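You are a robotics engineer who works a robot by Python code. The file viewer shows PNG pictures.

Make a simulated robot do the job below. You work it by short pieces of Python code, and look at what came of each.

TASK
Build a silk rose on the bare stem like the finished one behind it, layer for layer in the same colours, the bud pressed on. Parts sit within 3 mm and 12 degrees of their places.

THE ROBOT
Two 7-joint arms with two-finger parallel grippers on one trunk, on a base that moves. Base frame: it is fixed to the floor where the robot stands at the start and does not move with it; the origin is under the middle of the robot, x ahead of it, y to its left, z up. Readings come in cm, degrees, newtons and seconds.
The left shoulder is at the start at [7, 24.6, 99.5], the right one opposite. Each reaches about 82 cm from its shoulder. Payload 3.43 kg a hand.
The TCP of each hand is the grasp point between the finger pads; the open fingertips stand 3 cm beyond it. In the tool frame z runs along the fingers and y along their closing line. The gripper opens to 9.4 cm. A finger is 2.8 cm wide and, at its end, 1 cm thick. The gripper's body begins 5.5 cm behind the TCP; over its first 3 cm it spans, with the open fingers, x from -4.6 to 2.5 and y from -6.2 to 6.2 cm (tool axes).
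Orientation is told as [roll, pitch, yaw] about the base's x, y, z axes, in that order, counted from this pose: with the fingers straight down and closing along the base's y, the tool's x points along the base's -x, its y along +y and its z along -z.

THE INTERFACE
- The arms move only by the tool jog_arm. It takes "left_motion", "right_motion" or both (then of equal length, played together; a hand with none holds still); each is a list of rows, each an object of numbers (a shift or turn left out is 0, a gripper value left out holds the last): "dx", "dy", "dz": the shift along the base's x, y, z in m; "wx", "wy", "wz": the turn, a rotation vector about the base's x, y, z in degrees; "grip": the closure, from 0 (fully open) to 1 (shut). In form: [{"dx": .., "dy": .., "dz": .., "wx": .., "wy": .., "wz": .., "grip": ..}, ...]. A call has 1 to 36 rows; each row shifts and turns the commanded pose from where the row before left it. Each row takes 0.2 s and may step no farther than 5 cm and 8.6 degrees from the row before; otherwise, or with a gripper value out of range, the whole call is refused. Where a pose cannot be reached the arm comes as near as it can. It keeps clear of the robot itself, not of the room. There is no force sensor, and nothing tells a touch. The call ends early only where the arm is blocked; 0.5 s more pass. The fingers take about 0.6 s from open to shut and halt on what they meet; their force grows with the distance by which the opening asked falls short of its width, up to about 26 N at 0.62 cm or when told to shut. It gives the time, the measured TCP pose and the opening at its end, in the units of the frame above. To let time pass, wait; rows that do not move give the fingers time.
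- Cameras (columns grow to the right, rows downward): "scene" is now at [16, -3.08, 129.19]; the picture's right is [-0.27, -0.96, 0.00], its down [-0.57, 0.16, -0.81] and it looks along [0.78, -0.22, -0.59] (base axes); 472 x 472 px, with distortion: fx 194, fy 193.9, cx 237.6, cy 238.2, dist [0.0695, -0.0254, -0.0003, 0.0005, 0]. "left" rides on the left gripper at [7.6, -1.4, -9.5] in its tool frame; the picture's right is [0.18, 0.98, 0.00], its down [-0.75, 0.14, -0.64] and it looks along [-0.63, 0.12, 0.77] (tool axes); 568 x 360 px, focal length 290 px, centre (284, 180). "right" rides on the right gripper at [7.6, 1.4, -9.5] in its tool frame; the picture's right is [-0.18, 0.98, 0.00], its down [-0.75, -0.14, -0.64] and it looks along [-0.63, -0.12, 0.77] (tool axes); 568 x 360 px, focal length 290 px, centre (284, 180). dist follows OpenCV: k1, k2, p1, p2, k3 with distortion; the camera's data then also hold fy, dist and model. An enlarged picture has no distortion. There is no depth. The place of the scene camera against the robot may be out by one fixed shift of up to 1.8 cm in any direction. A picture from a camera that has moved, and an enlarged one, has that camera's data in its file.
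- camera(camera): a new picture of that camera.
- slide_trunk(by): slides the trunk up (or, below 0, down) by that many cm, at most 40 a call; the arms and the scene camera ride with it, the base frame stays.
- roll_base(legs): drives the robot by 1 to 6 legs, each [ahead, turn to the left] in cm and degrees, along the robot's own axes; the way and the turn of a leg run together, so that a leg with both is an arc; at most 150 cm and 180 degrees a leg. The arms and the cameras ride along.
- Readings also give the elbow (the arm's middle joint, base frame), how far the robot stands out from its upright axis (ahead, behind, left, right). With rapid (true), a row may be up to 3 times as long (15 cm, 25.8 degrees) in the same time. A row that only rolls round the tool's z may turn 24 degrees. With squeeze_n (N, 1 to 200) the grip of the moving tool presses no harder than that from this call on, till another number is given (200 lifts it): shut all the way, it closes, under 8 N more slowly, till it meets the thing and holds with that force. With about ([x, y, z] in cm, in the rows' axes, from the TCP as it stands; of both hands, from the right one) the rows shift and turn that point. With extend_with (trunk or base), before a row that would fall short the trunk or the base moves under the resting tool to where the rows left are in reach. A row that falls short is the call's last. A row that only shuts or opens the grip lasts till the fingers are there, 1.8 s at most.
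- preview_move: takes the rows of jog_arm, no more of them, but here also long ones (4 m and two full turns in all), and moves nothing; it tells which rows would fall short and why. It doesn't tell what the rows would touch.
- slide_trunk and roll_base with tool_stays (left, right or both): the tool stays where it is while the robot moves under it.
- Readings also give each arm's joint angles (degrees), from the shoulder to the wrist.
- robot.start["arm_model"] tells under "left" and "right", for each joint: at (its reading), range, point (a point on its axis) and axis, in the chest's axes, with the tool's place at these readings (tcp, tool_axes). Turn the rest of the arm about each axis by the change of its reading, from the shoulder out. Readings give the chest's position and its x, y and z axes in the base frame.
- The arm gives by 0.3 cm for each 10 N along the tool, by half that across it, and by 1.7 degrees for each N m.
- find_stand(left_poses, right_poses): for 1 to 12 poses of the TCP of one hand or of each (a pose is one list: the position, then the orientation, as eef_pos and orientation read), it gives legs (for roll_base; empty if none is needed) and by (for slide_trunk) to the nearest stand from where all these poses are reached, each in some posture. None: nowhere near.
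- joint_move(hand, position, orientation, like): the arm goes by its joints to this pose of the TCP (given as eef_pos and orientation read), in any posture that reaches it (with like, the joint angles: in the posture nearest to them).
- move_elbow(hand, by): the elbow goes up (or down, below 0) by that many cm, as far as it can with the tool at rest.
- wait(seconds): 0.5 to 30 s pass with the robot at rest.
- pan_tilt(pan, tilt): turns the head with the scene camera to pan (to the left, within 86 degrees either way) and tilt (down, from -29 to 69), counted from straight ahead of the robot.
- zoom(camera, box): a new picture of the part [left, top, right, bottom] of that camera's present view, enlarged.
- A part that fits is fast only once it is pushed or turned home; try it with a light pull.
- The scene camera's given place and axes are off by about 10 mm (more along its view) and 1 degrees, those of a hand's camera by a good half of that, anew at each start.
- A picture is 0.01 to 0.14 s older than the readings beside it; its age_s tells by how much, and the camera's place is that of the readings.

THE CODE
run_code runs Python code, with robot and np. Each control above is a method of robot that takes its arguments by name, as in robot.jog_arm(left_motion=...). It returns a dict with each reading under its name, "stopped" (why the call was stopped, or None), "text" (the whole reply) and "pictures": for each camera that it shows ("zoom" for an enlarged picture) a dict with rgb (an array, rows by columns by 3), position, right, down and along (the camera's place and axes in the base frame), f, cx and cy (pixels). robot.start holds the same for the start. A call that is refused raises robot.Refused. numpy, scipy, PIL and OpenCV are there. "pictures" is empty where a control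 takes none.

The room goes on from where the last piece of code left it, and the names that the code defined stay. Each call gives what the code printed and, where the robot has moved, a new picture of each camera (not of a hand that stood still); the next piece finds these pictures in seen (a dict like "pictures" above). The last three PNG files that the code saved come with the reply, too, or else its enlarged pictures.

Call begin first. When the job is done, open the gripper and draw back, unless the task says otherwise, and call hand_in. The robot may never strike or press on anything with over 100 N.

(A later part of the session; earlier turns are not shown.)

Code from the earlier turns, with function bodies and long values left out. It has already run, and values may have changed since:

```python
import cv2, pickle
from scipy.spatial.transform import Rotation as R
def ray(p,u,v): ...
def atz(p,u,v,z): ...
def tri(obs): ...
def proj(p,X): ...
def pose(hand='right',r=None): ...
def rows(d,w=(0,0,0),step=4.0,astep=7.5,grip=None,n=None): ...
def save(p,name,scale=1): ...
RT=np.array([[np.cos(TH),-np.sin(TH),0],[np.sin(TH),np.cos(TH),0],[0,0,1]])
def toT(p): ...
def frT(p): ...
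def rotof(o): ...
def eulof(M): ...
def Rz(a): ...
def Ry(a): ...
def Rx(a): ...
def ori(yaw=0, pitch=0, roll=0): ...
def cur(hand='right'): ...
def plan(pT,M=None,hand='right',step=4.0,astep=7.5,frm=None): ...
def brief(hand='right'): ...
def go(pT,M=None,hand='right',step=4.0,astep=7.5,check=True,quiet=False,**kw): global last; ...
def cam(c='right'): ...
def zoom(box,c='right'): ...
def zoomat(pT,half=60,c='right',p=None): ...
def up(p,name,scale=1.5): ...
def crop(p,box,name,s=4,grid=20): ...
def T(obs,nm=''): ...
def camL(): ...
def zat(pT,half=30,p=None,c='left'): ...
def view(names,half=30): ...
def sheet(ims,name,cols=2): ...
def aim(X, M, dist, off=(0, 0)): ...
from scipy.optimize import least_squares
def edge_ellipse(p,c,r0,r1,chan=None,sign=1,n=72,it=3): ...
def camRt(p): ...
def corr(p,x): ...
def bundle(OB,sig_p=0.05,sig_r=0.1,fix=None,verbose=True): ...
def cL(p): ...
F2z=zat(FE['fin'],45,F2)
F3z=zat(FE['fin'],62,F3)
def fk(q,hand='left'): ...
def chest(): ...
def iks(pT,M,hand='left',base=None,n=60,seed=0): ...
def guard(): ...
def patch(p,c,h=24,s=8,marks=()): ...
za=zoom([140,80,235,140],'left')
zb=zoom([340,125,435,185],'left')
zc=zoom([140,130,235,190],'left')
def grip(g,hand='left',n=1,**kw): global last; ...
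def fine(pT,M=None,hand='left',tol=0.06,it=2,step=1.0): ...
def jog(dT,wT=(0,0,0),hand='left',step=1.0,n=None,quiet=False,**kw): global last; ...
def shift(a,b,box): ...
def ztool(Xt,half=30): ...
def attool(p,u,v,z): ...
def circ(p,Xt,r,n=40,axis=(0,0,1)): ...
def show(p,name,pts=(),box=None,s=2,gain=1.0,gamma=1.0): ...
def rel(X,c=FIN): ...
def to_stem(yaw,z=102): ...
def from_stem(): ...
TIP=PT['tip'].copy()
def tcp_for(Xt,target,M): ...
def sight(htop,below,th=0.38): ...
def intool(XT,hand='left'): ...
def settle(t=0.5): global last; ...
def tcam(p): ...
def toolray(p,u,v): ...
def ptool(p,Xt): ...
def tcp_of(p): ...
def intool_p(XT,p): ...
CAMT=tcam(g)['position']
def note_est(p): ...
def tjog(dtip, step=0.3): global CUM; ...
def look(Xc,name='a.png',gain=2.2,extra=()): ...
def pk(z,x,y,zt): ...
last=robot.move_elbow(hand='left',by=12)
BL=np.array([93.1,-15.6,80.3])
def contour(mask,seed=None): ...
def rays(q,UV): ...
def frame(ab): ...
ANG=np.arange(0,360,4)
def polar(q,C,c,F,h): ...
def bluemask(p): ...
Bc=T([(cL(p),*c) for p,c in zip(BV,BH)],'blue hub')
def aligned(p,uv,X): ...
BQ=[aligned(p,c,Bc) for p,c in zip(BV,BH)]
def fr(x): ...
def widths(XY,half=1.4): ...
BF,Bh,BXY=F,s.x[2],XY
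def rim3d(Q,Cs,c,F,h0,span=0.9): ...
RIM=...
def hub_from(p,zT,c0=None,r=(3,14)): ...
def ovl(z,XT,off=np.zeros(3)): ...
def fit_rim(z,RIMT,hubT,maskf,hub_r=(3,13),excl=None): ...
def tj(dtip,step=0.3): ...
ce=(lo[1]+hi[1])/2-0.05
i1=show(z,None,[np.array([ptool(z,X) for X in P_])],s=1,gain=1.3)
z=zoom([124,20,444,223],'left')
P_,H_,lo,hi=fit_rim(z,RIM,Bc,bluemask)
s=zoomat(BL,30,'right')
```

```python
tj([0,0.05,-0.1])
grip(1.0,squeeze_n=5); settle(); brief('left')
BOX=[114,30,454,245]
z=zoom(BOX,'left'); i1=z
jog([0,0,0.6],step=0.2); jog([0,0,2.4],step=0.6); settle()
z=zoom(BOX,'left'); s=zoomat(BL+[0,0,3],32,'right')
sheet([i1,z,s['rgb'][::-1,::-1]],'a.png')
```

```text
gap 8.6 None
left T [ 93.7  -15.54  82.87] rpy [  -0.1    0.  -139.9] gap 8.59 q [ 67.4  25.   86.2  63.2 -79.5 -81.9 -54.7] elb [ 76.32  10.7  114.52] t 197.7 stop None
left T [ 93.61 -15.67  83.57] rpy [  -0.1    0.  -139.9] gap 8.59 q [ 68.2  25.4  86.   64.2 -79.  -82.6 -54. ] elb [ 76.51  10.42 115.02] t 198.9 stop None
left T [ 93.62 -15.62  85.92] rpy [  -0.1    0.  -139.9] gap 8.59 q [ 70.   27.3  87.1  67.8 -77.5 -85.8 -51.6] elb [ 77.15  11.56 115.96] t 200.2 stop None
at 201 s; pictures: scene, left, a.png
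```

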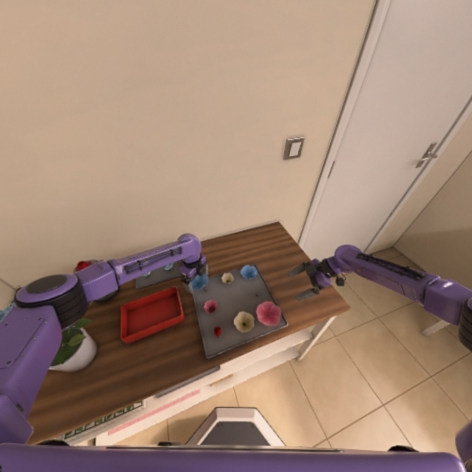

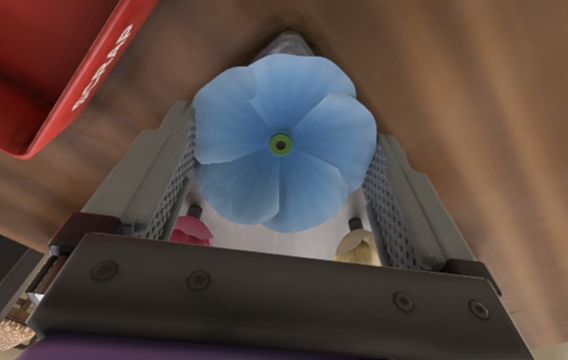

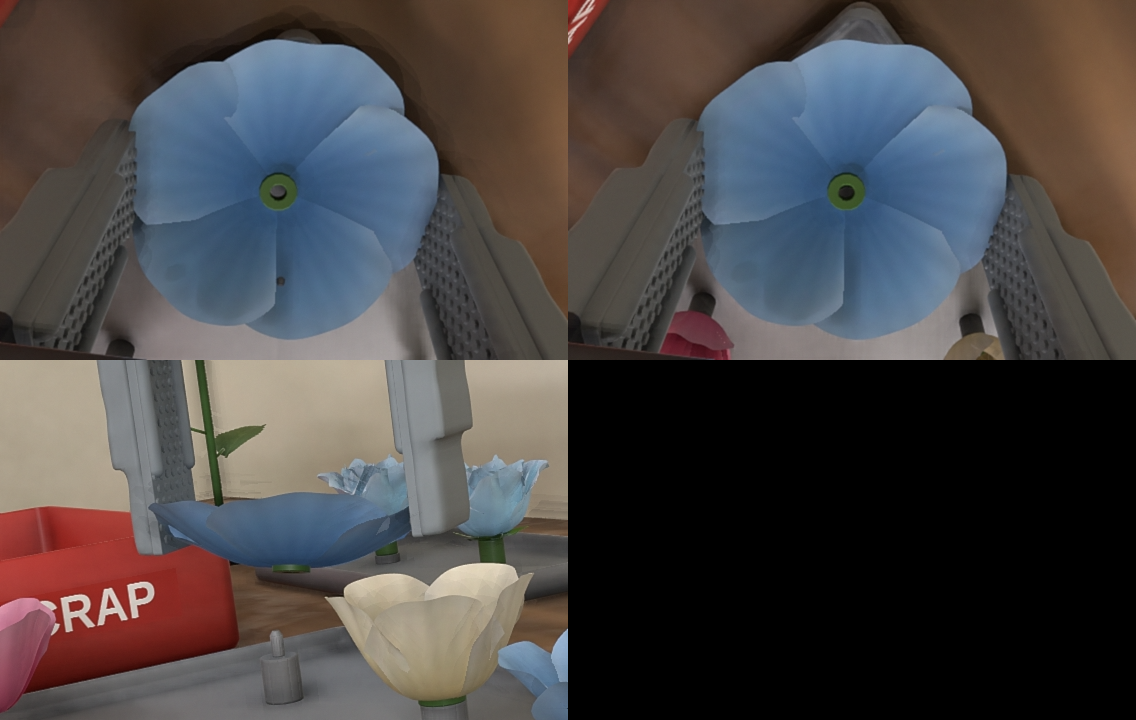

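```python
BMOD=(RIM-Bc)@BF.T   # part frame, origin hub top
def fit6(z,MOD,R_init,t_init,maskf,hub_r=(3,13),skip=lambda P:np.abs(P[:,0]+0.17)<1.9,zsig=0.08):
    hc=edge_ellipse(z,ptool(z,t_init),*hub_r)[0]
    C=contour(maskf(z),hc).astype(np.float32)
    keep=~skip(MOD@R_init.T+t_init)
    def pose(x): return R.from_rotvec(x[:3]*0.2).as_matrix()@R_init,t_init+x[3:]
    def f(x):
        Rm,t=pose(x);uv=np.array([ptool(z,X) for X in MOD[keep]@Rm.T+t])
        d=np.array([cv2.pointPolygonTest(C,(float(a),float(b)),True) for a,b in uv])
        return np.r_[d,4*(ptool(z,t)-hc),x[5]/zsig]
    s=least_squares(f,np.zeros(6),loss='soft_l1',jac=lambda o:np.array([(f(o+e*0.02)-f(o-e*0.02))/0.04 for e in np.eye(6)]).T)
    Rm,t=pose(s.x);print('drot',np.degrees(s.x[:3]*0.2),'hub',t,'axis',Rm[:,2],'rms',np.std(s.fun));return Rm,t
Ri=rotof(last['left_orientation']).T@RT@BF.T
Rb,tb=fit6(z,BMOD,Ri,np.array([-0.54,-0.09,3.47]),bluemask)
show(z,'a.png',[np.array([ptool(z,X) for X in BMOD@Rb.T+tb])],s=2,gain=1.3)
# rectified top view of the model at the blue rim height, and of the tray part
def rect(q,c,F,h,half=5.5,n=500):
    xs=np.linspace(-half,half,n);X,Y=np.meshgrid(xs,-xs);r_=np.hypot(X,Y)
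    Z=h(r_) if callable(h) else h+0*r_
    W=(c+np.stack([X,Y,Z],-1)@F)@RT.T-q['position']
    zz=W@q['along'];u=q['cx']+q['f']*(W@q['right'])/zz;v=q['cy']+q['f']*(W@q['down'])/zz
    return cv2.remap(q['rgb'],u.astype(np.float32),v.astype(np.float32),cv2.INTER_CUBIC)
I=np.eye(3)
sheet([rect(cL(F3z),np.array([105.73,20.9,91.8]),I,1.46),rect(cL(F2z),np.array([105.73,20.9,91.8]),I,1.46),rect(BQ[3],Bc,BF,1.46),rect(BQ[4],Bc,BF,1.46)],'b.png')
```

```text
drot [ 1.55  0.73 -0.59] hub [-0.59 -0.16  3.4 ] axis [ 0.25  0.03 -0.97] rms 0.5043022566277436
at 201 s; pictures: a.png, b.png
```

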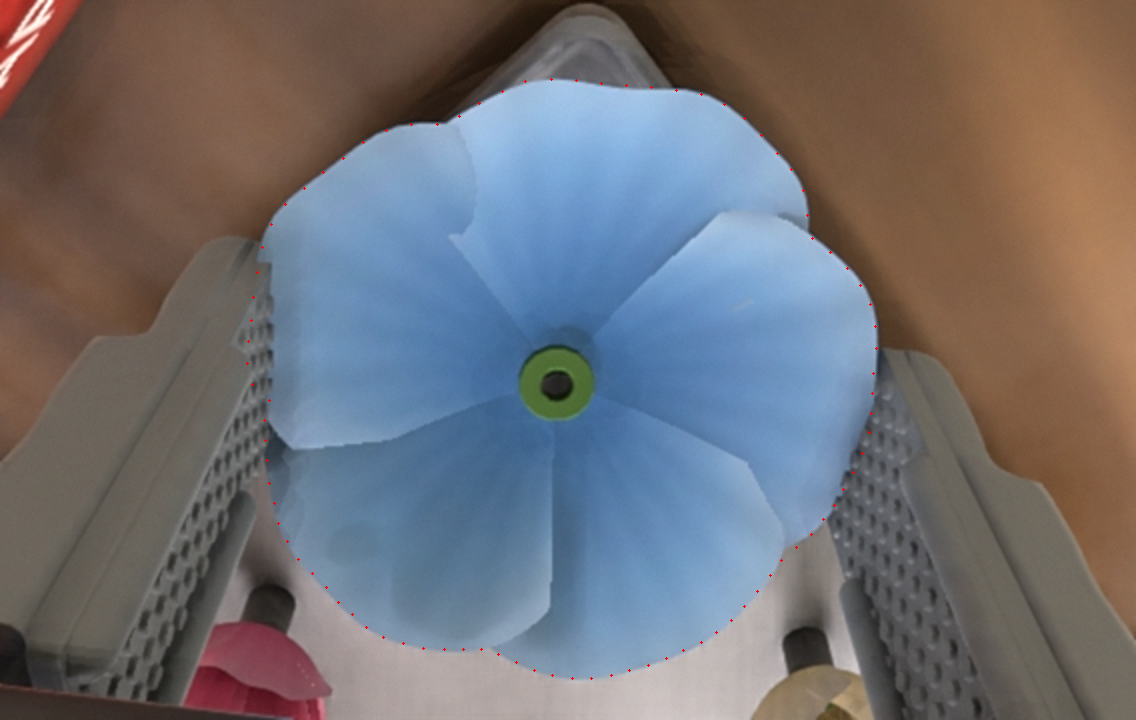

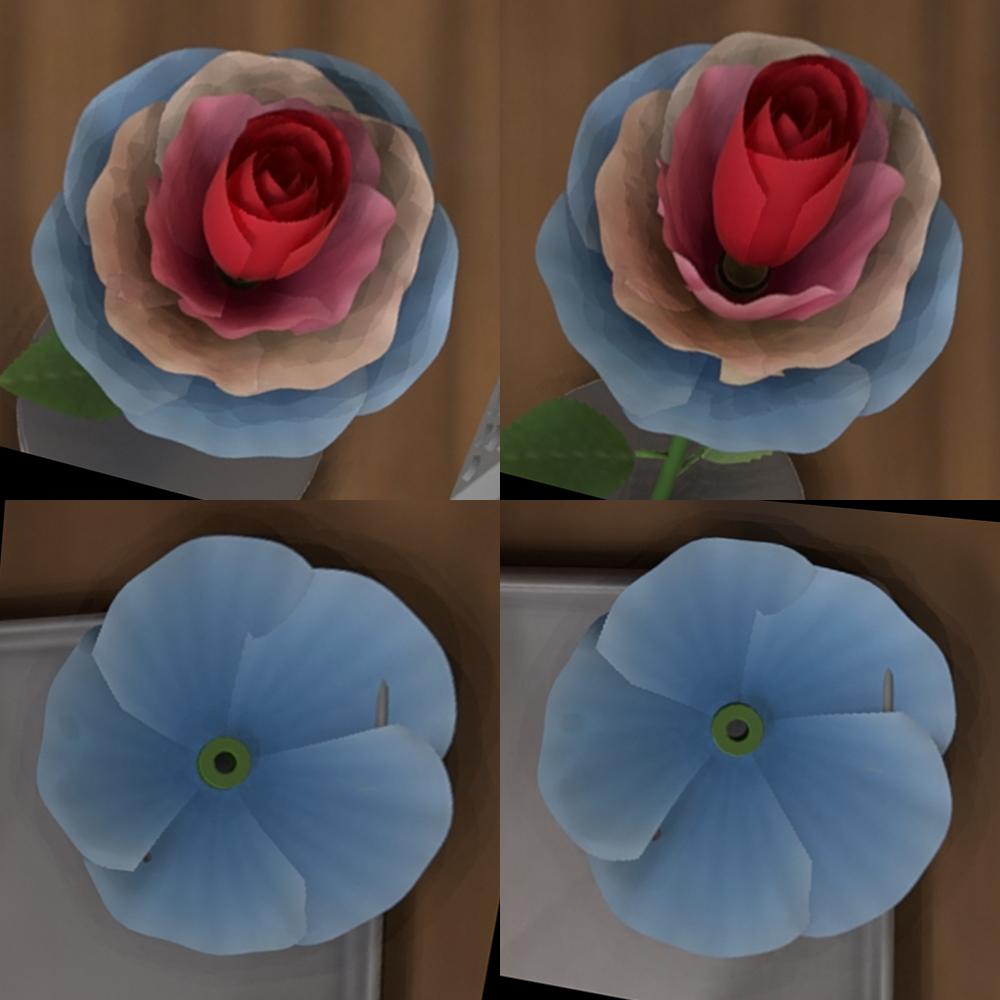

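```python
go([90,-16,95],ori(yaw=-140),hand='left',step=2); guard()
last=robot.move_elbow(hand='left',by=8); brief('left')
go([85,-16,100],ori(yaw=-75),hand='left',step=2,astep=6); guard()
to_stem(5)
last=robot.move_elbow(hand='left',by=7); brief('left')
z=zoom(BOX,'left'); Rb,tb=fit6(z,BMOD,Rb,tb,bluemask)
```

```text
left T [ 89.94 -15.81  94.94] rpy [   0.3    0.1 -140.3] gap 8.59 q [ 80.2  34.9  85.7  87.  -69.2 -95.2 -38. ] elb [ 77.58  15.06 120.5 ] t 202.2 stop None
left T [ 89.97 -15.85  95.11] rpy [   0.2    0.1 -140.3] gap 8.59 q [ 97.2  30.4  61.8  86.7 -60.  -77.8 -44.8] elb [ 78.02  13.   126.78] t 203.5 stop None
left T [ 84.91 -16.08  99.9 ] rpy [  0.    0.1 -75. ] gap 8.59 q [114.6  28.1  49.9 100.  -51.1 -71.1  24.2] elb [ 77.    12.39 134.46] t 206.3 stop None
left T [ 81.82   0.04 111.01] rpy [-0.2  0.1 -4.8] gap 8.59 q [158.6  48.9  21.2 124.6 -38.1 -76.9  80.6] elb [ 65.77  26.83 142.39] t 210.3 stop None
left T [ 82.06  11.87 114.07] rpy [0.5 0.  5. ] gap 8.59 q [ 170.5   95.2   26.2  126.1  -33.5 -136.   111.8] elb [ 61.45  36.31 123.19] t 212.1 stop None
left T [ 81.87  23.96 114.  ] rpy [-0.2  0.  10. ] gap 8.59 q [ 137.5  110.5   66.   120.6  -25.4 -156.2  110.6] elb [ 55.2   38.16 118.49] t 213.7 stop None
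left T [ 80.23  33.89 113.02] rpy [-0.1 -0.1  5. ] gap 8.59 q [ 121.6  119.1   81.4  113.1  -35.  -149.7   80.8] elb [ 49.65  38.77 118.83] t 215.1 stop None
left T [ 80.91  43.25 110.01] rpy [-0.2  0.   5.1] gap 8.59 q [ 124.4  120.3   78.7   97.5  -48.4 -143.2   58.2] elb [ 49.32  38.73 118.17] t 216.4 stop None
left T [ 80.88  43.13 110.03] rpy [-0.  -0.1  5. ] gap 8.59 q [  94.1  119.2   93.8   97.6  -49.9 -120.5   44.9] elb [ 47.95  39.38 125.05] t 217.7 stop None
drot [-0.01  0.6  -0.2 ] hub [-0.59 -0.17  3.42] axis [ 0.24  0.03 -0.97] rms 0.7953987926658023
at 218 s; pictures: scene, left, 470_zoom.png
```

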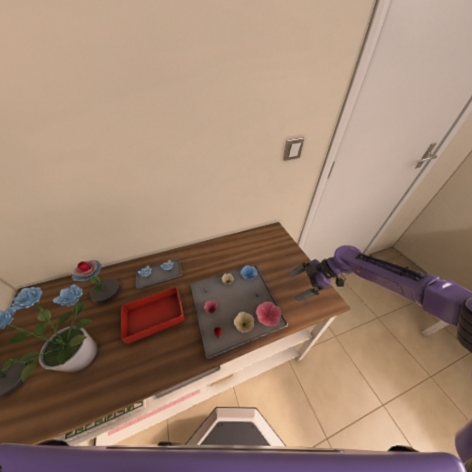

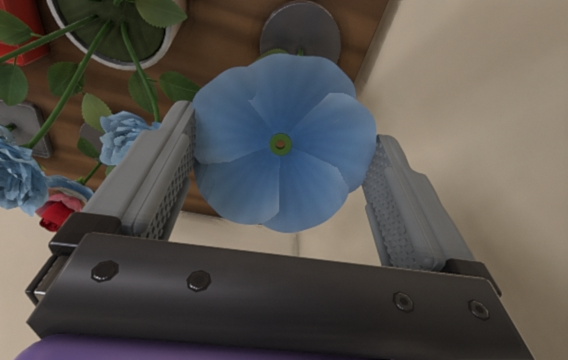

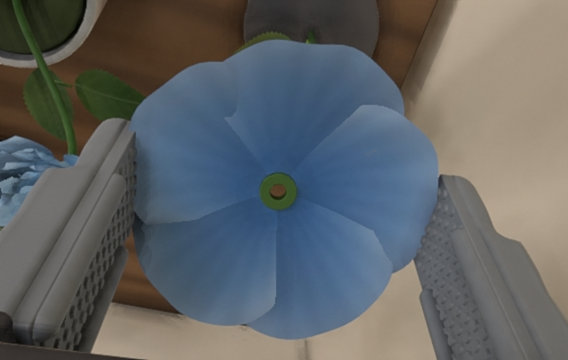

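```python
def level(axis,yaw):
    a=np.array(axis)/np.linalg.norm(axis); b=np.array([0,0,-1.]); v=np.cross(a,b)
    Q=R.from_rotvec(v/np.linalg.norm(v)*np.arccos(a@b)).as_matrix() if np.linalg.norm(v)>1e-6 else np.eye(3)
    return ori(yaw=yaw)@Q
class Ins:
    def __init__(s,hub,axis,yaw,th=0.38):
        s.h=np.array(hub,float);s.a=np.array(axis,float);s.M=level(axis,yaw);s.MT=RT.T@s.M;s.th=th;s.E=[];s.cum=np.zeros(3)
    def tcp(s,rel): return TIP-np.array(rel)-s.MT@s.h      # rel = tip - hub top, table axes
    def tool(s,rel): return s.h+s.MT.T@np.array(rel,float)
    def sight(s,below):
        c=s.MT@(CAMT-s.h);mid=np.array([0,0,-s.th/2]);z=-s.th-below
        return c+(mid-c)*(z-c[2])/(mid[2]-c[2])
    def mv(s,drel,step=0.2):
        jog(-np.array(drel,float),step=step,quiet=True);settle();s.cum=s.cum+np.array(drel,float)
    def ring(s,z,rel,r): return circ(z,s.tool(rel),r,axis=s.a)
    def look(s,name='a.png',gain=2.0,extra=()):
        z=ztool(s.h);s.z=z
        a=s.MT@(intool(TIP)-s.h);b=s.MT@(intool_p(TIP,z)-s.h);s.E+=[a-s.cum,b-s.cum]
        s.e=np.mean(s.E[-8:],0)+s.cum
        print('rel est',s.e,'last',a,b,'gap',last['left_finger_gap'])
        return show(z,name,[s.ring(z,[0,0,0],0.27),s.ring(z,s.e,0.1)]+[s.ring(z,x,0.1) for x in extra],box=(204,100,364,260),s=5,gain=gain,gamma=0.8)
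    def pick(s,x,y,zrel=None):
        zrel=s.e[2] if zrel is None else zrel
        o,d=toolray(s.z,204+x/5-.5,100+y/5-.5);o=s.MT@(o-s.h);d=s.MT@d
        return o+d*(zrel-o[2])/d[2]
I2=Ins(tb,Rb[:,2],-2)
St=I2.sight(0.55); print(St,I2.tcp(St))
go(I2.tcp(St)+[0,0,7],I2.M,hand='left',step=2,astep=5); guard()
go(I2.tcp(St)+[0,0,1.5],I2.M,hand='left',step=1.5); guard(); settle()
g=camL(); save(g,'b.png',1.5)
go(I2.tcp(St),I2.M,hand='left',step=0.5); settle()
I2.look()
```

```text
[ 0.25  0.08 -0.93] [83.35 45.61 98.12]
left T [ 83.36  45.64 105.27] rpy [ 2.1 14.3 -1.8] gap 8.59 q [  89.4  104.8   87.7   79.3  -48.7 -126.    37.1] elb [ 55.19  38.78 125.31] t 219.2 stop None
left T [83.51 45.52 99.53] rpy [ 1.9 13.7 -1.8] gap 8.59 q [  88.9  103.4   78.5   77.8  -54.7 -111.1   28.9] elb [ 55.89  38.8  124.63] t 220.6 stop None
left T [83.36 45.69 97.97] rpy [ 2.1 13.8 -1.7] gap 8.59 q [  88.6  103.1   76.3   77.3  -55.8 -107.7   27. ] elb [ 55.65  38.61 124.89] t 222.1 stop None
rel est [ 0.17 -0.03 -0.78] last [ 0.22  0.   -0.78] [ 0.12 -0.05 -0.78] gap 8.59
at 223 s; pictures: scene, left, b.png, a.png
```

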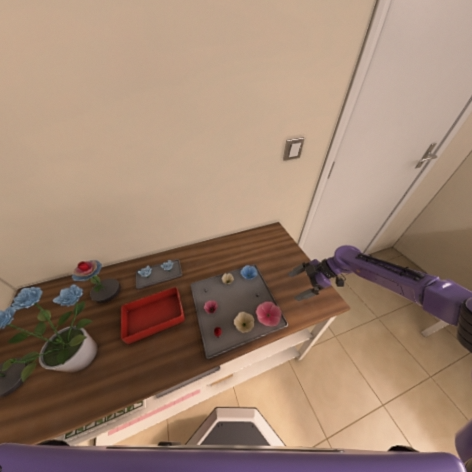

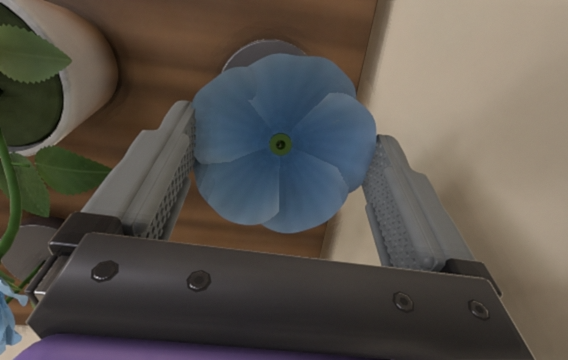

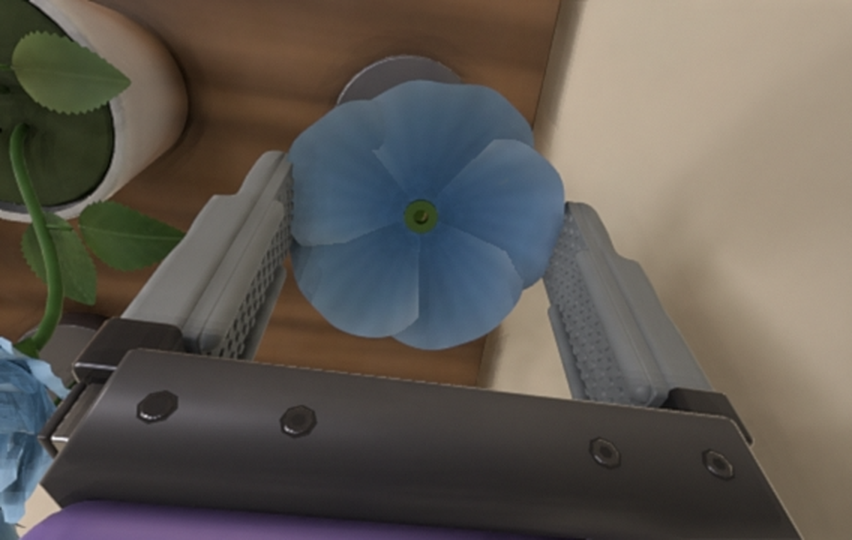

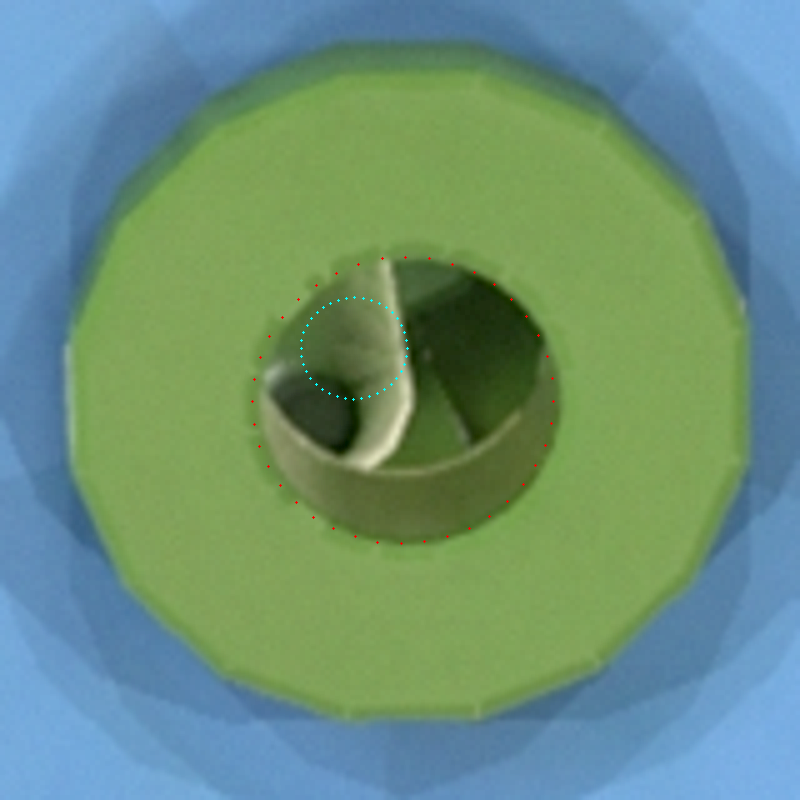

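```python
hc=I2.pick(409,398,0); print(hc); I2.h=I2.tool(hc)
t=I2.pick(305,422); print(t)
I2.mv([-t[0]*0.85,-t[1]*0.85,0.1]); I2.look(extra=[[0,0,I2.e[2]+0.1]]);
```

```text
[-0.01  0.01  0.  ]
[ 0.33 -0.11 -0.78]
rel est [-0.01  0.05 -0.65] last [ 0.05  0.05 -0.65] [ 0.13  0.02 -0.57] gap 8.59
at 224 s; pictures: scene, a.png
```

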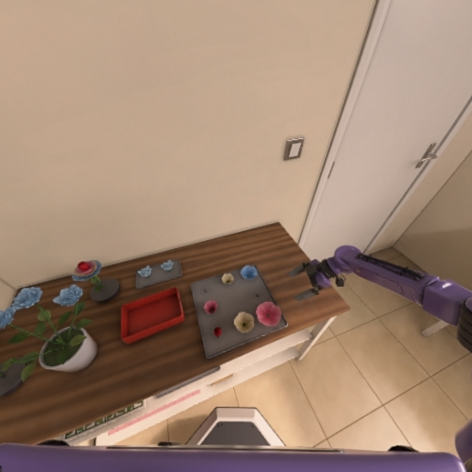

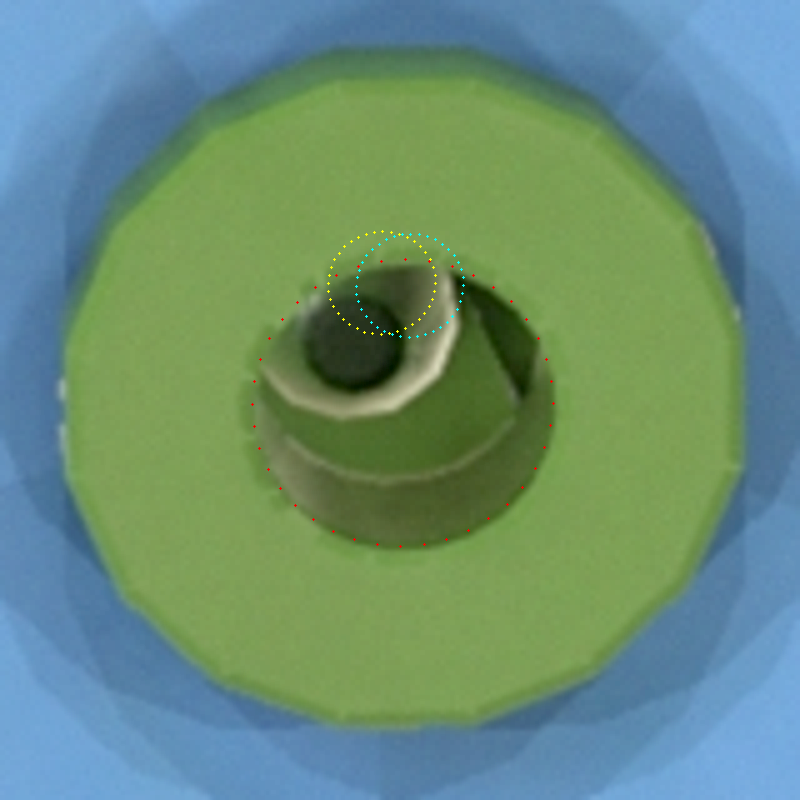

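```python
t=I2.pick(354,340); print(t)
I2.mv([-t[0]*0.8,-t[1]*0.8,0.2]); I2.look(extra=[[0,0,I2.e[2]+0.2]]);
```

```text
[ 0.1  -0.04 -0.65]
rel est [-0.06  0.04 -0.46] last [-0.1   0.02 -0.58] [ 0.11 -0.08 -0.43] gap 8.59
at 225 s; pictures: scene, a.png
```

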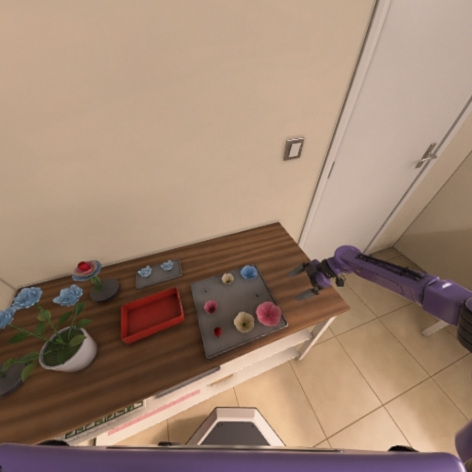

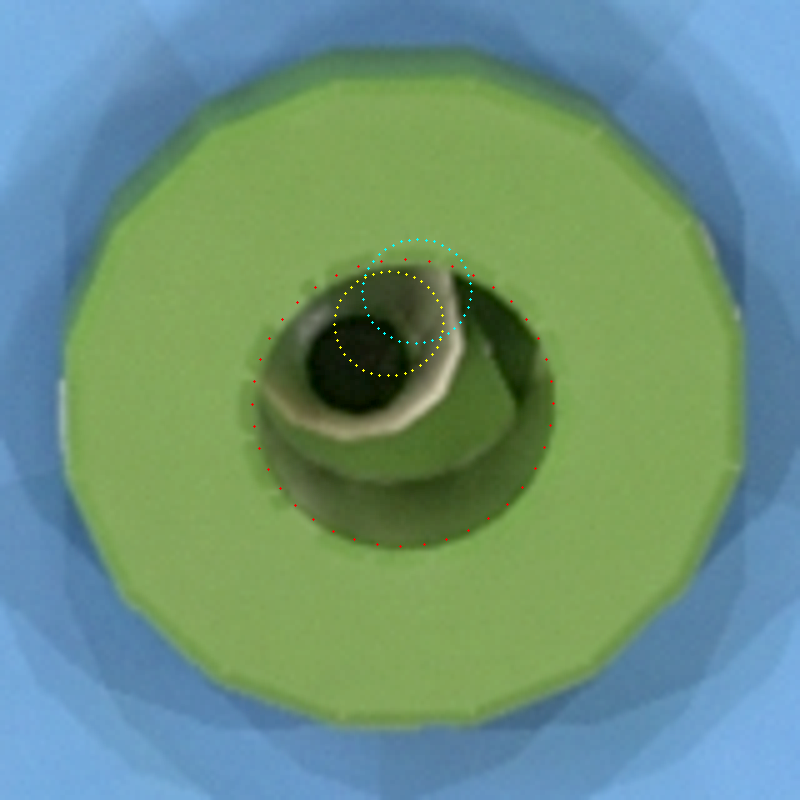

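```python
t=I2.pick(358,364); print(t)
I2.mv([-t[0]*0.8,-t[1]*0.9,0.1]); I2.mv([0,0,0.35]); I2.look(extra=[[0,0,I2.e[2]+0.45]]);
```

```text
[ 0.09 -0.04 -0.46]
rel est [-0.12  0.09 -0.01] last [-0.04  0.1   0.08] [-0.15  0.13 -0.07] gap 8.59
at 228 s; pictures: scene, left, a.png
```

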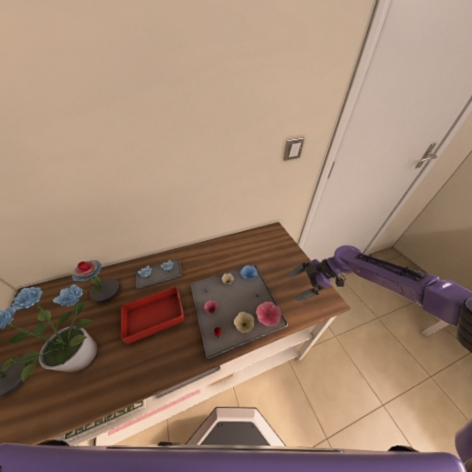

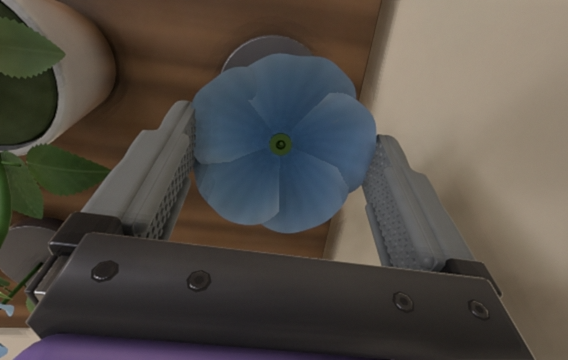

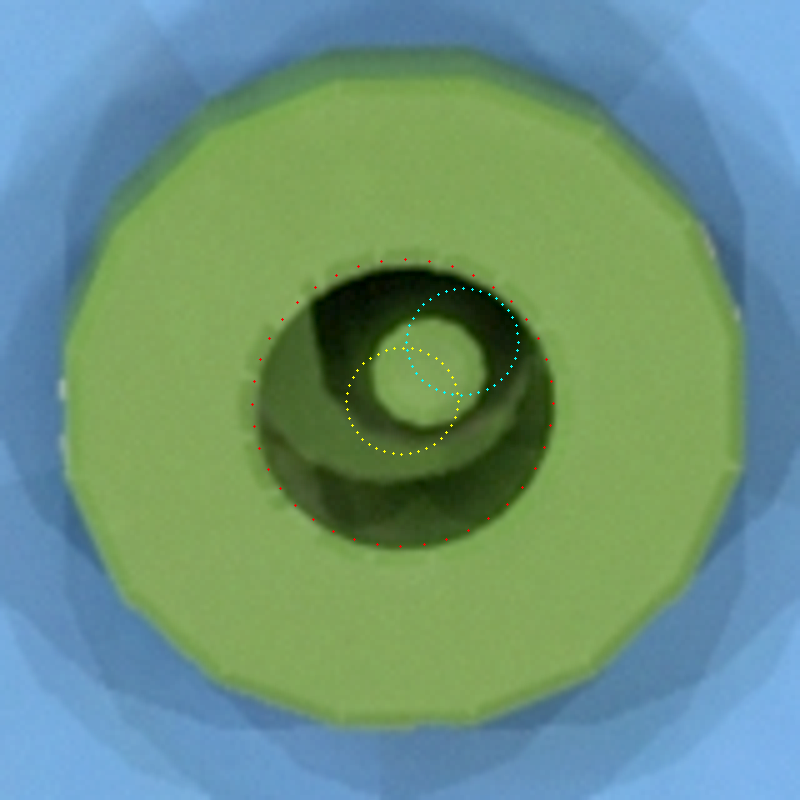

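```python
I2.mv([0.03,-0.03,0.9]); a=I2.look(name=None,extra=[[0,0,I2.e[2]+0.9]])
I2.mv([0,0,0.85]); b=I2.look(name=None,extra=[[0,0,I2.e[2]+0.85]])
sheet([cv2.resize(a,(560,560)),cv2.resize(b,(560,560))],'a.png'); brief('left')
```

```text
rel est [-0.04  0.04  0.87] last [-0.05 -0.06  0.78] [-0.03  0.12  0.8 ] gap 8.59
rel est [-0.05  0.03  1.69] last [-0.06  0.02  1.7 ] [-0.04  0.07  1.62] gap 8.59
left T [83.65 45.66 95.49] rpy [ 2.1 13.7 -1.8] gap 8.59 q [  87.8  100.8   72.4   75.1  -56.7 -101.7   24. ] elb [ 56.52  38.41 124.63] t 231.6 stop None
at 232 s; pictures: scene, left, a.png
```

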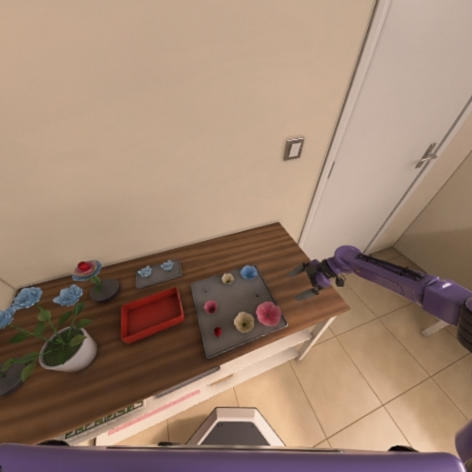

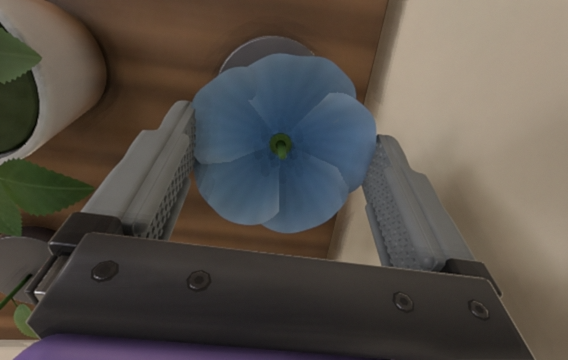

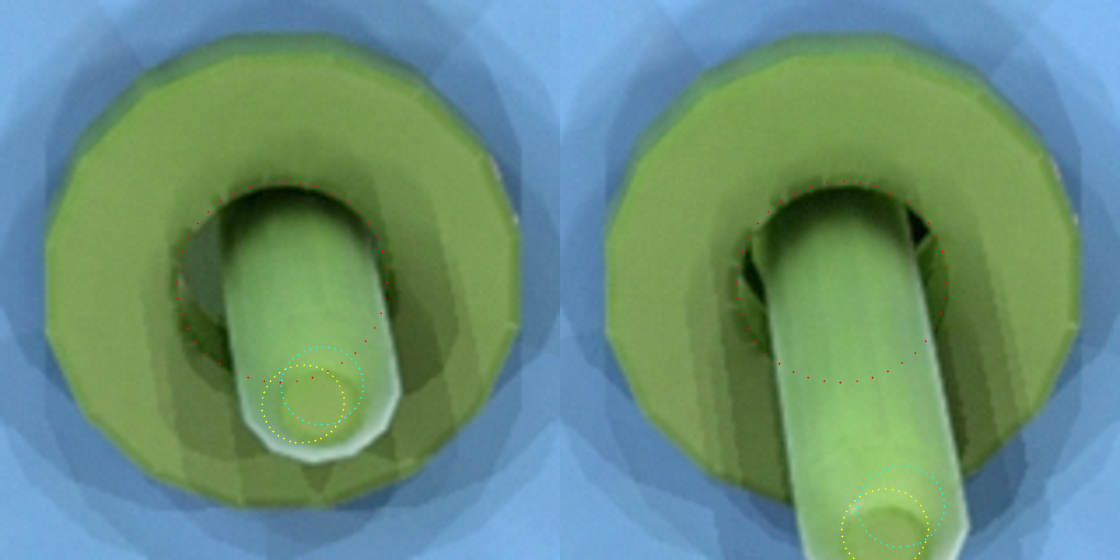

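```python
I2.mv([0,0,0.12])
grip(0.0); settle()
z0=zoom(BOX,'left')
p,C=cur('left'); jog(toT(-C[:,2]*2.0),step=0.5); jog([0,0,3],step=1.0)
go([76,44.5,100],ori(yaw=10),hand='left',step=2); guard()
g2=camL(); z2=zat(TIP+[0,0,-1.0],70,g2)
sheet([z0,show(z2,None,[proj(cL(z2),frT(TIP)),proj(cL(z2),frT(TIP+[0,0,-1.94]))],gain=1.3,s=1)],'a.png')
Rs,ts=fit6(z2,BMOD,rotof(last['left_orientation']).T@I2.M@Rb,intool_p(TIP+[0,0,-1.94],z2),bluemask,skip=lambda P:np.zeros(len(P),bool))
print('axis in table',toT(rotof(last['left_orientation'])@Rs[:,2]))
```

```text
gap 9.4 None
left T [84.12 45.49 97.5 ] rpy [ 2.1 14.2 -1.8] gap 9.4 q [  88.6  100.7   75.    75.   -55.6 -106.7   26.5] elb [ 57.23  38.64 124.64] t 235.6 stop None
left T [ 84.11  45.66 100.27] rpy [ 2.1 14.2 -1.8] gap 9.4 q [  89.8  102.2   79.2   76.5  -53.8 -114.    30.2] elb [ 56.5   38.66 124.54] t 237.0 stop None
left T [ 75.91  44.63 100.12] rpy [ 0.1  0.  10.1] gap 9.4 q [ 91.5 128.2  79.2 102.4 -63.6 -96.9  34.4] elb [ 43.4   38.88 124.27] t 239.3 stop None
drot [0.15 0.43 0.14] hub [-7.57 -0.32  8.24] axis [-0.01  0.   -1.  ] rms 1.5969102137020057
axis in table [0.01 0.   1.  ]
at 239 s; pictures: scene, left, a.png
```

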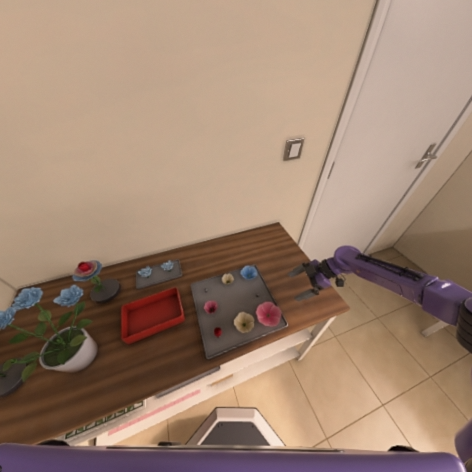

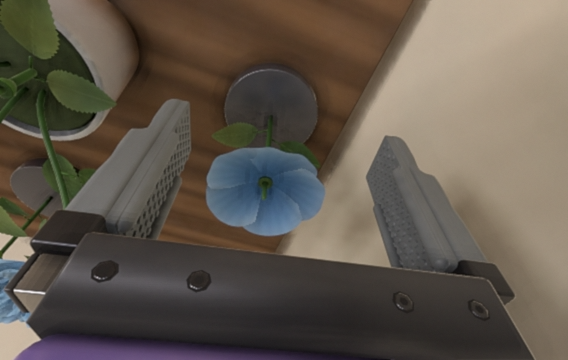

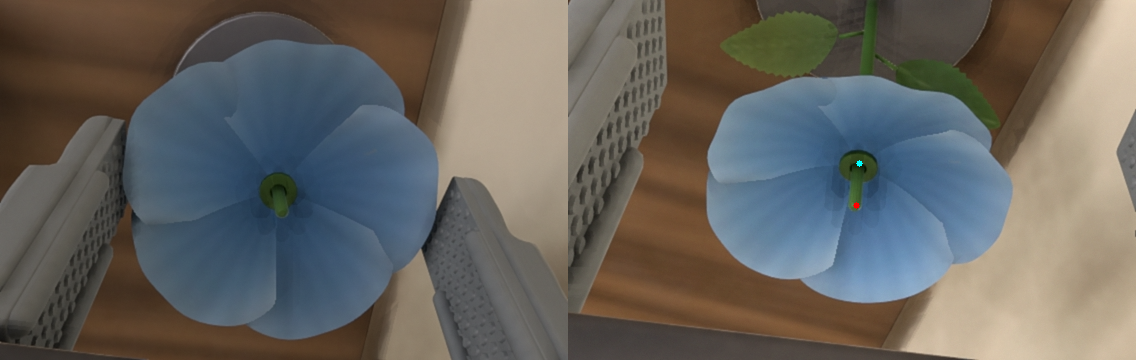

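```python
from_stem()
last=robot.move_elbow(hand='left',by=12); brief('left')
def survey(X,specs,half,zmin=91):
    V=[]
    for yaw,pitch,dist,off in specs:
        M=ori(yaw=yaw,pitch=pitch); p=aim(X,M,dist,off); p[2]=max(p[2],zmin)
        try: go(p,M,hand='left',step=3); guard()
        except RuntimeError as e:
            if 'reach' in str(e): continue
            raise
        settle(); g=camL(); V.append(zat(X,half,g))
    return V
CR=np.array([72.6,-27.8,81.5])
CV=survey(CR,[(-15,0,25,(0,-30)),(30,0,24,(0,-30)),(-15,-15,25,(0,-50)),(-70,0,24,(0,-30)),(-130,0,24,(0,-30))],62)
sheet(CV,'a.png')
```

```text
left T [ 82.23 -15.1  102.16] rpy [ -0.    0.3 -10.1] gap 9.4 q [  66.1   38.9  110.1  107.1  -63.1 -123.8  117. ] elb [ 75.72  17.47 116.29] t 250.0 stop None
left T [ 82.27 -15.16 102.09] rpy [  0.    0.2 -10.2] gap 9.4 q [ 99.2  39.6  72.8 107.4 -58.8 -92.2 103.9] elb [ 77.54  17.48 128.11] t 251.4 stop None
left T [ 69.79 -27.58  94.68] rpy [  0.    0.  -14.9] gap 9.4 q [ 92.4  11.4  70.  100.7 -67.2 -83.5 118.6] elb [ 77.38   2.93 125.13] t 253.5 stop None
left T [ 70.84 -29.21  93.67] rpy [-0.2  0.1 29.8] gap 9.4 q [ 94.8   6.8  65.3  94.8 -65.2 -77.2 158.3] elb [ 77.02   0.77 126.46] t 255.8 stop None
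left T [ 74.98 -28.76  95.13] rpy [  0.   14.6 -15.2] gap 9.4 q [ 85.3  10.   76.4  79.6 -49.2 -94.3 100.8] elb [ 77.09   2.61 121.99] t 258.2 stop None
left T [ 71.47 -25.96  94.11] rpy [ -0.2   0.  -69.8] gap 9.4 q [ 81.7  17.7  78.5 101.5 -73.  -93.1  64.2] elb [ 77.39   6.09 120.55] t 261.0 stop None
left T [ 73.59 -25.88  93.72] rpy [   0.4    0.  -130.1] gap 9.4 q [ 76.6  19.   83.6  98.5 -74.9 -97.6   1.3] elb [ 77.34   6.76 118.64] t 263.8 stop None
at 264 s; pictures: scene, left, a.png
```

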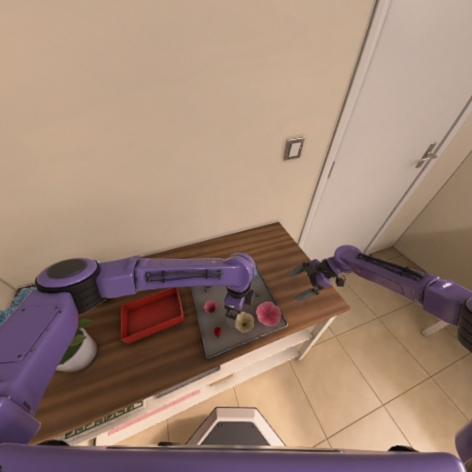

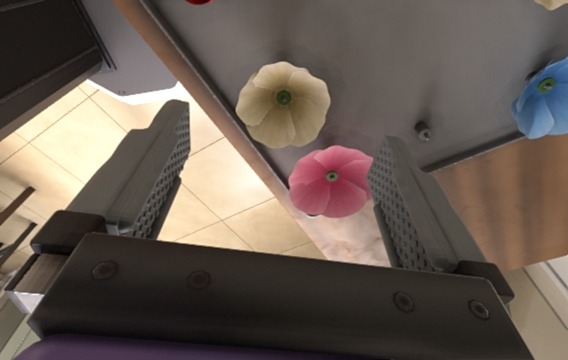

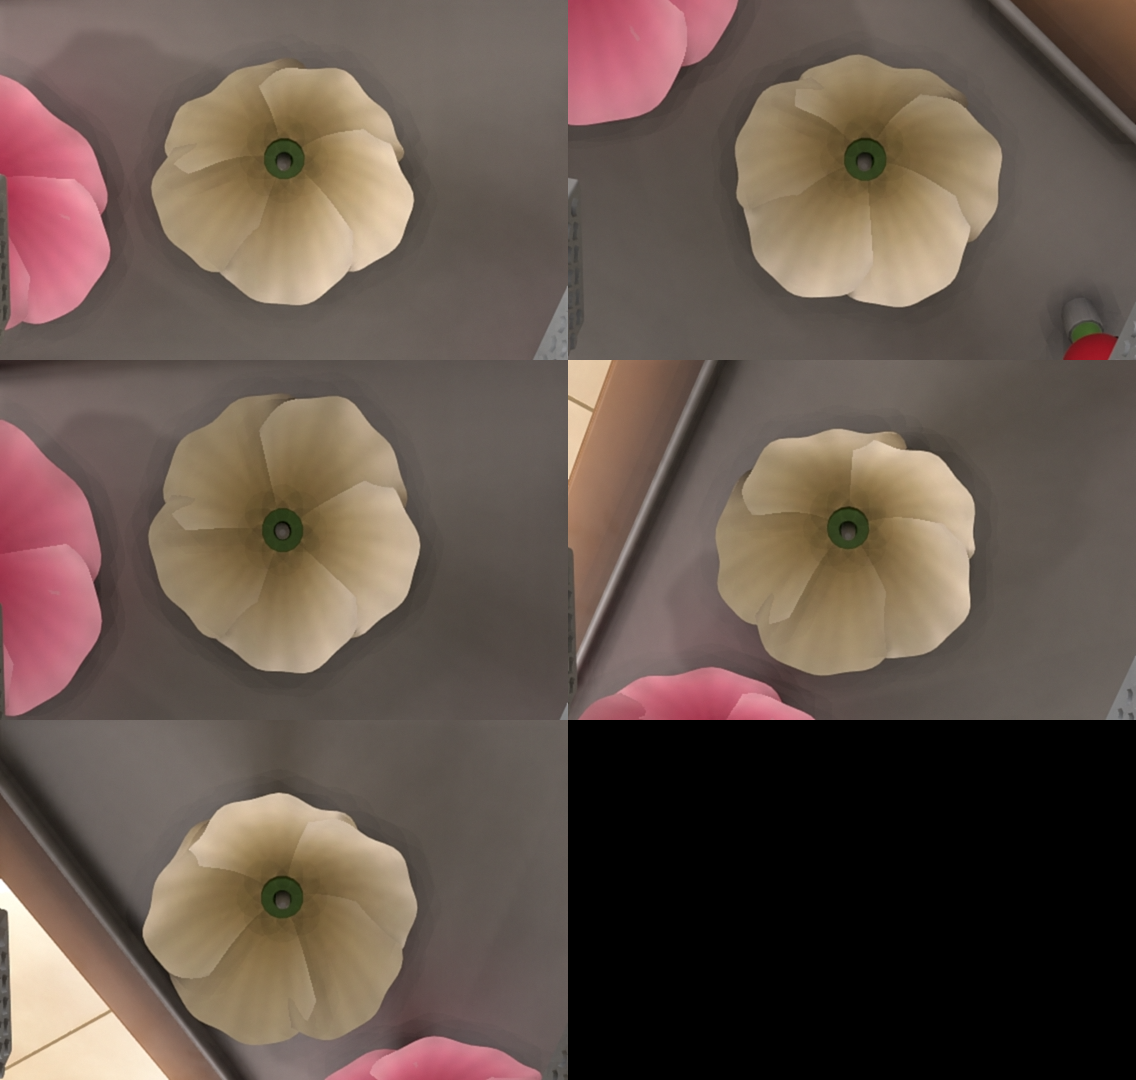

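```python
def creammask(p):
    im=cv2.GaussianBlur(p['rgb'],(3,3),0).astype(int); return (im[...,1]-im[...,2]>16)&(im[...,0]-im[...,2]>24)
def model(V,hubs,maskf,h0):
    Hc=[edge_ellipse(p,c,14,28)[0]+[0,1.0] for p,c in zip(V,hubs)]
    c=T([(cL(p),*u) for p,u in zip(V,Hc)],'hub')
    Q=[aligned(p,u,c) for p,u in zip(V,Hc)];Cs=[contour(maskf(p),u) for p,u in zip(V,Hc)]
    def fr(x):
        F=frame(x[:2]);Rr=np.array([polar(q,C,c,F,x[2])[0] for q,C in zip(Q,Cs)]);return (Rr-Rr.mean(0)).ravel()
    s=least_squares(fr,[0.01,0.01,h0],loss='soft_l1',f_scale=0.05);print(s.x,np.std(s.fun))
    F=frame(s.x[:2]);hh,rr,sd=rim3d(Q,Cs,c,F,s.x[2],0.7)
    return dict(c=c,F=F,h=s.x[2],hh=hh,rr=rr,sd=sd,Q=Q,Cs=Cs,MOD=np.c_[rr*np.cos(np.radians(ANG)),rr*np.sin(np.radians(ANG)),hh])
CM=model(CV,[(284,160),(297,160),(282.5,171),(280,169),(282,178)],creammask,2.2)
for a,h_,r_,s_ in list(zip(ANG,CM['hh'],CM['rr'],CM['sd']))[::2]: print(a,'h %.2f r %.2f sd %.2f'%(h_,r_,s_),end=' | ')
print(); widths(CM['MOD'][:,:2])
sheet([rect(cL(F3z),np.array([105.73,20.9,92.17]),I,CM['h'],4.2),rect(cL(F2z),np.array([105.73,20.9,92.17]),I,CM['h'],4.2),rect(CM['Q'][2],CM['c'],CM['F'],CM['h'],4.2),rect(CM['Q'][3],CM['c'],CM['F'],CM['h'],4.2)],'b.png')
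```

```text
hub [ 72.27 -27.92  80.37] [0.06 0.06 0.05 0.04 0.04]
[ 0.01 -0.01  2.28] 0.04732528075826765
0 h 2.33 r 3.63 sd 0.01 | 8 h 2.30 r 3.67 sd 0.01 | 16 h 2.30 r 3.48 sd 0.01 | 24 h 2.24 r 3.32 sd 0.03 | 32 h 1.97 r 3.36 sd 0.03 | 40 h 2.15 r 3.40 sd 0.03 | 48 h 2.30 r 3.43 sd 0.01 | 56 h 2.30 r 3.62 sd 0.01 | 64 h 2.33 r 3.67 sd 0.01 | 72 h 2.33 r 3.62 sd 0.01 | 80 h 2.30 r 3.66 sd 0.01 | 88 h 2.27 r 3.58 sd 0.02 | 96 h 1.64 r 3.38 sd 0.07 | 104 h 1.76 r 3.48 sd 0.04 | 112 h 2.15 r 3.43 sd 0.03 | 120 h 2.30 r 3.51 sd 0.01 | 128 h 2.33 r 3.56 sd 0.01 | 136 h 2.39 r 3.53 sd 0.01 | 144 h 2.36 r 3.65 sd 0.01 | 152 h 2.30 r 3.72 sd 0.01 | 160 h 2.30 r 3.56 sd 0.01 | 168 h 2.15 r 3.46 sd 0.05 | 176 h 1.85 r 3.50 sd 0.04 | 184 h 2.15 r 3.52 sd 0.02 | 192 h 2.30 r 3.58 sd 0.01 | 200 h 2.39 r 3.53 sd 0.01 | 208 h 2.45 r 3.42 sd 0.01 | 216 h 2.39 r 3.52 sd 0.01 | 224 h 2.33 r 3.62 sd 0.01 | 232 h 2.30 r 3.53 sd 0.01 | 240 h 2.15 r 3.49 sd 0.03 | 248 h 2.03 r 3.33 sd 0.02 | 256 h 2.12 r 3.52 sd 0.02 | 264 h 2.24 r 3.67 sd 0.01 | 272 h 2.33 r 3.61 sd 0.01 | 280 h 2.39 r 3.59 sd 0.01 | 288 h 2.39 r 3.57 sd 0.01 | 296 h 2.45 r 3.40 sd 0.01 | 304 h 2.36 r 3.35 sd 0.01 | 312 h 2.21 r 3.43 sd 0.02 | 320 h 2.09 r 3.30 sd 0.01 | 328 h 2.18 r 3.34 sd 0.01 | 336 h 2.33 r 3.47 sd 0.01 | 344 h 2.33 r 3.60 sd 0.01 | 352 h 2.36 r 3.58 sd 0.01 | 
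0 w 7.18 +3.67 @0.3 -3.51 @-0.5
6 w 7.24 +3.68 @-0.1 -3.56 @-0.4
12 w 7.24 +3.66 @-0.3 -3.58 @-0.0
18 w 7.19 +3.62 @-0.6 -3.57 @0.1
24 w 7.07 +3.53 @-1.0 -3.54 @0.5
30 w 6.95 +3.41 @-1.1 -3.54 @-0.6
36 w 7.00 +3.42 @0.0 -3.58 @-0.3
42 w 7.13 +3.51 @0.9 -3.62 @-0.1
48 w 7.21 +3.60 @0.8 -3.61 @0.3
54 w 7.22 +3.66 @0.4 -3.56 @0.4
60 w 7.18 +3.68 @0.0 -3.51 @0.7
66 w 7.20 +3.67 @-0.1 -3.53 @-0.9
72 w 7.24 +3.64 @-0.5 -3.60 @-0.5
78 w 7.31 +3.66 @0.1 -3.65 @-0.4
84 w 7.32 +3.65 @-0.3 -3.67 @-0.0
90 w 7.28 +3.63 @-0.4 -3.65 @0.1
96 w 7.19 +3.57 @-0.8 -3.62 @0.5
102 w 7.08 +3.48 @0.1 -3.60 @-0.1
108 w 7.07 +3.47 @-0.2 -3.59 @0.3
114 w 7.06 +3.51 @0.6 -3.55 @0.4
120 w 7.05 +3.56 @0.2 -3.49 @0.7
126 w 6.97 +3.56 @0.1 -3.41 @-0.4
132 w 7.00 +3.57 @1.0 -3.43 @0.0
138 w 7.07 +3.66 @0.6 -3.41 @0.4
144 w 7.11 +3.71 @0.3 -3.41 @-1.0
150 w 7.21 +3.72 @0.1 -3.49 @-0.9
156 w 7.28 +3.71 @-0.3 -3.56 @-0.5
162 w 7.26 +3.66 @-0.6 -3.60 @-0.1
168 w 7.17 +3.58 @-0.8 -3.59 @0.0
174 w 7.12 +3.50 @0.1 -3.62 @-0.6
at 264 s; pictures: b.png
```

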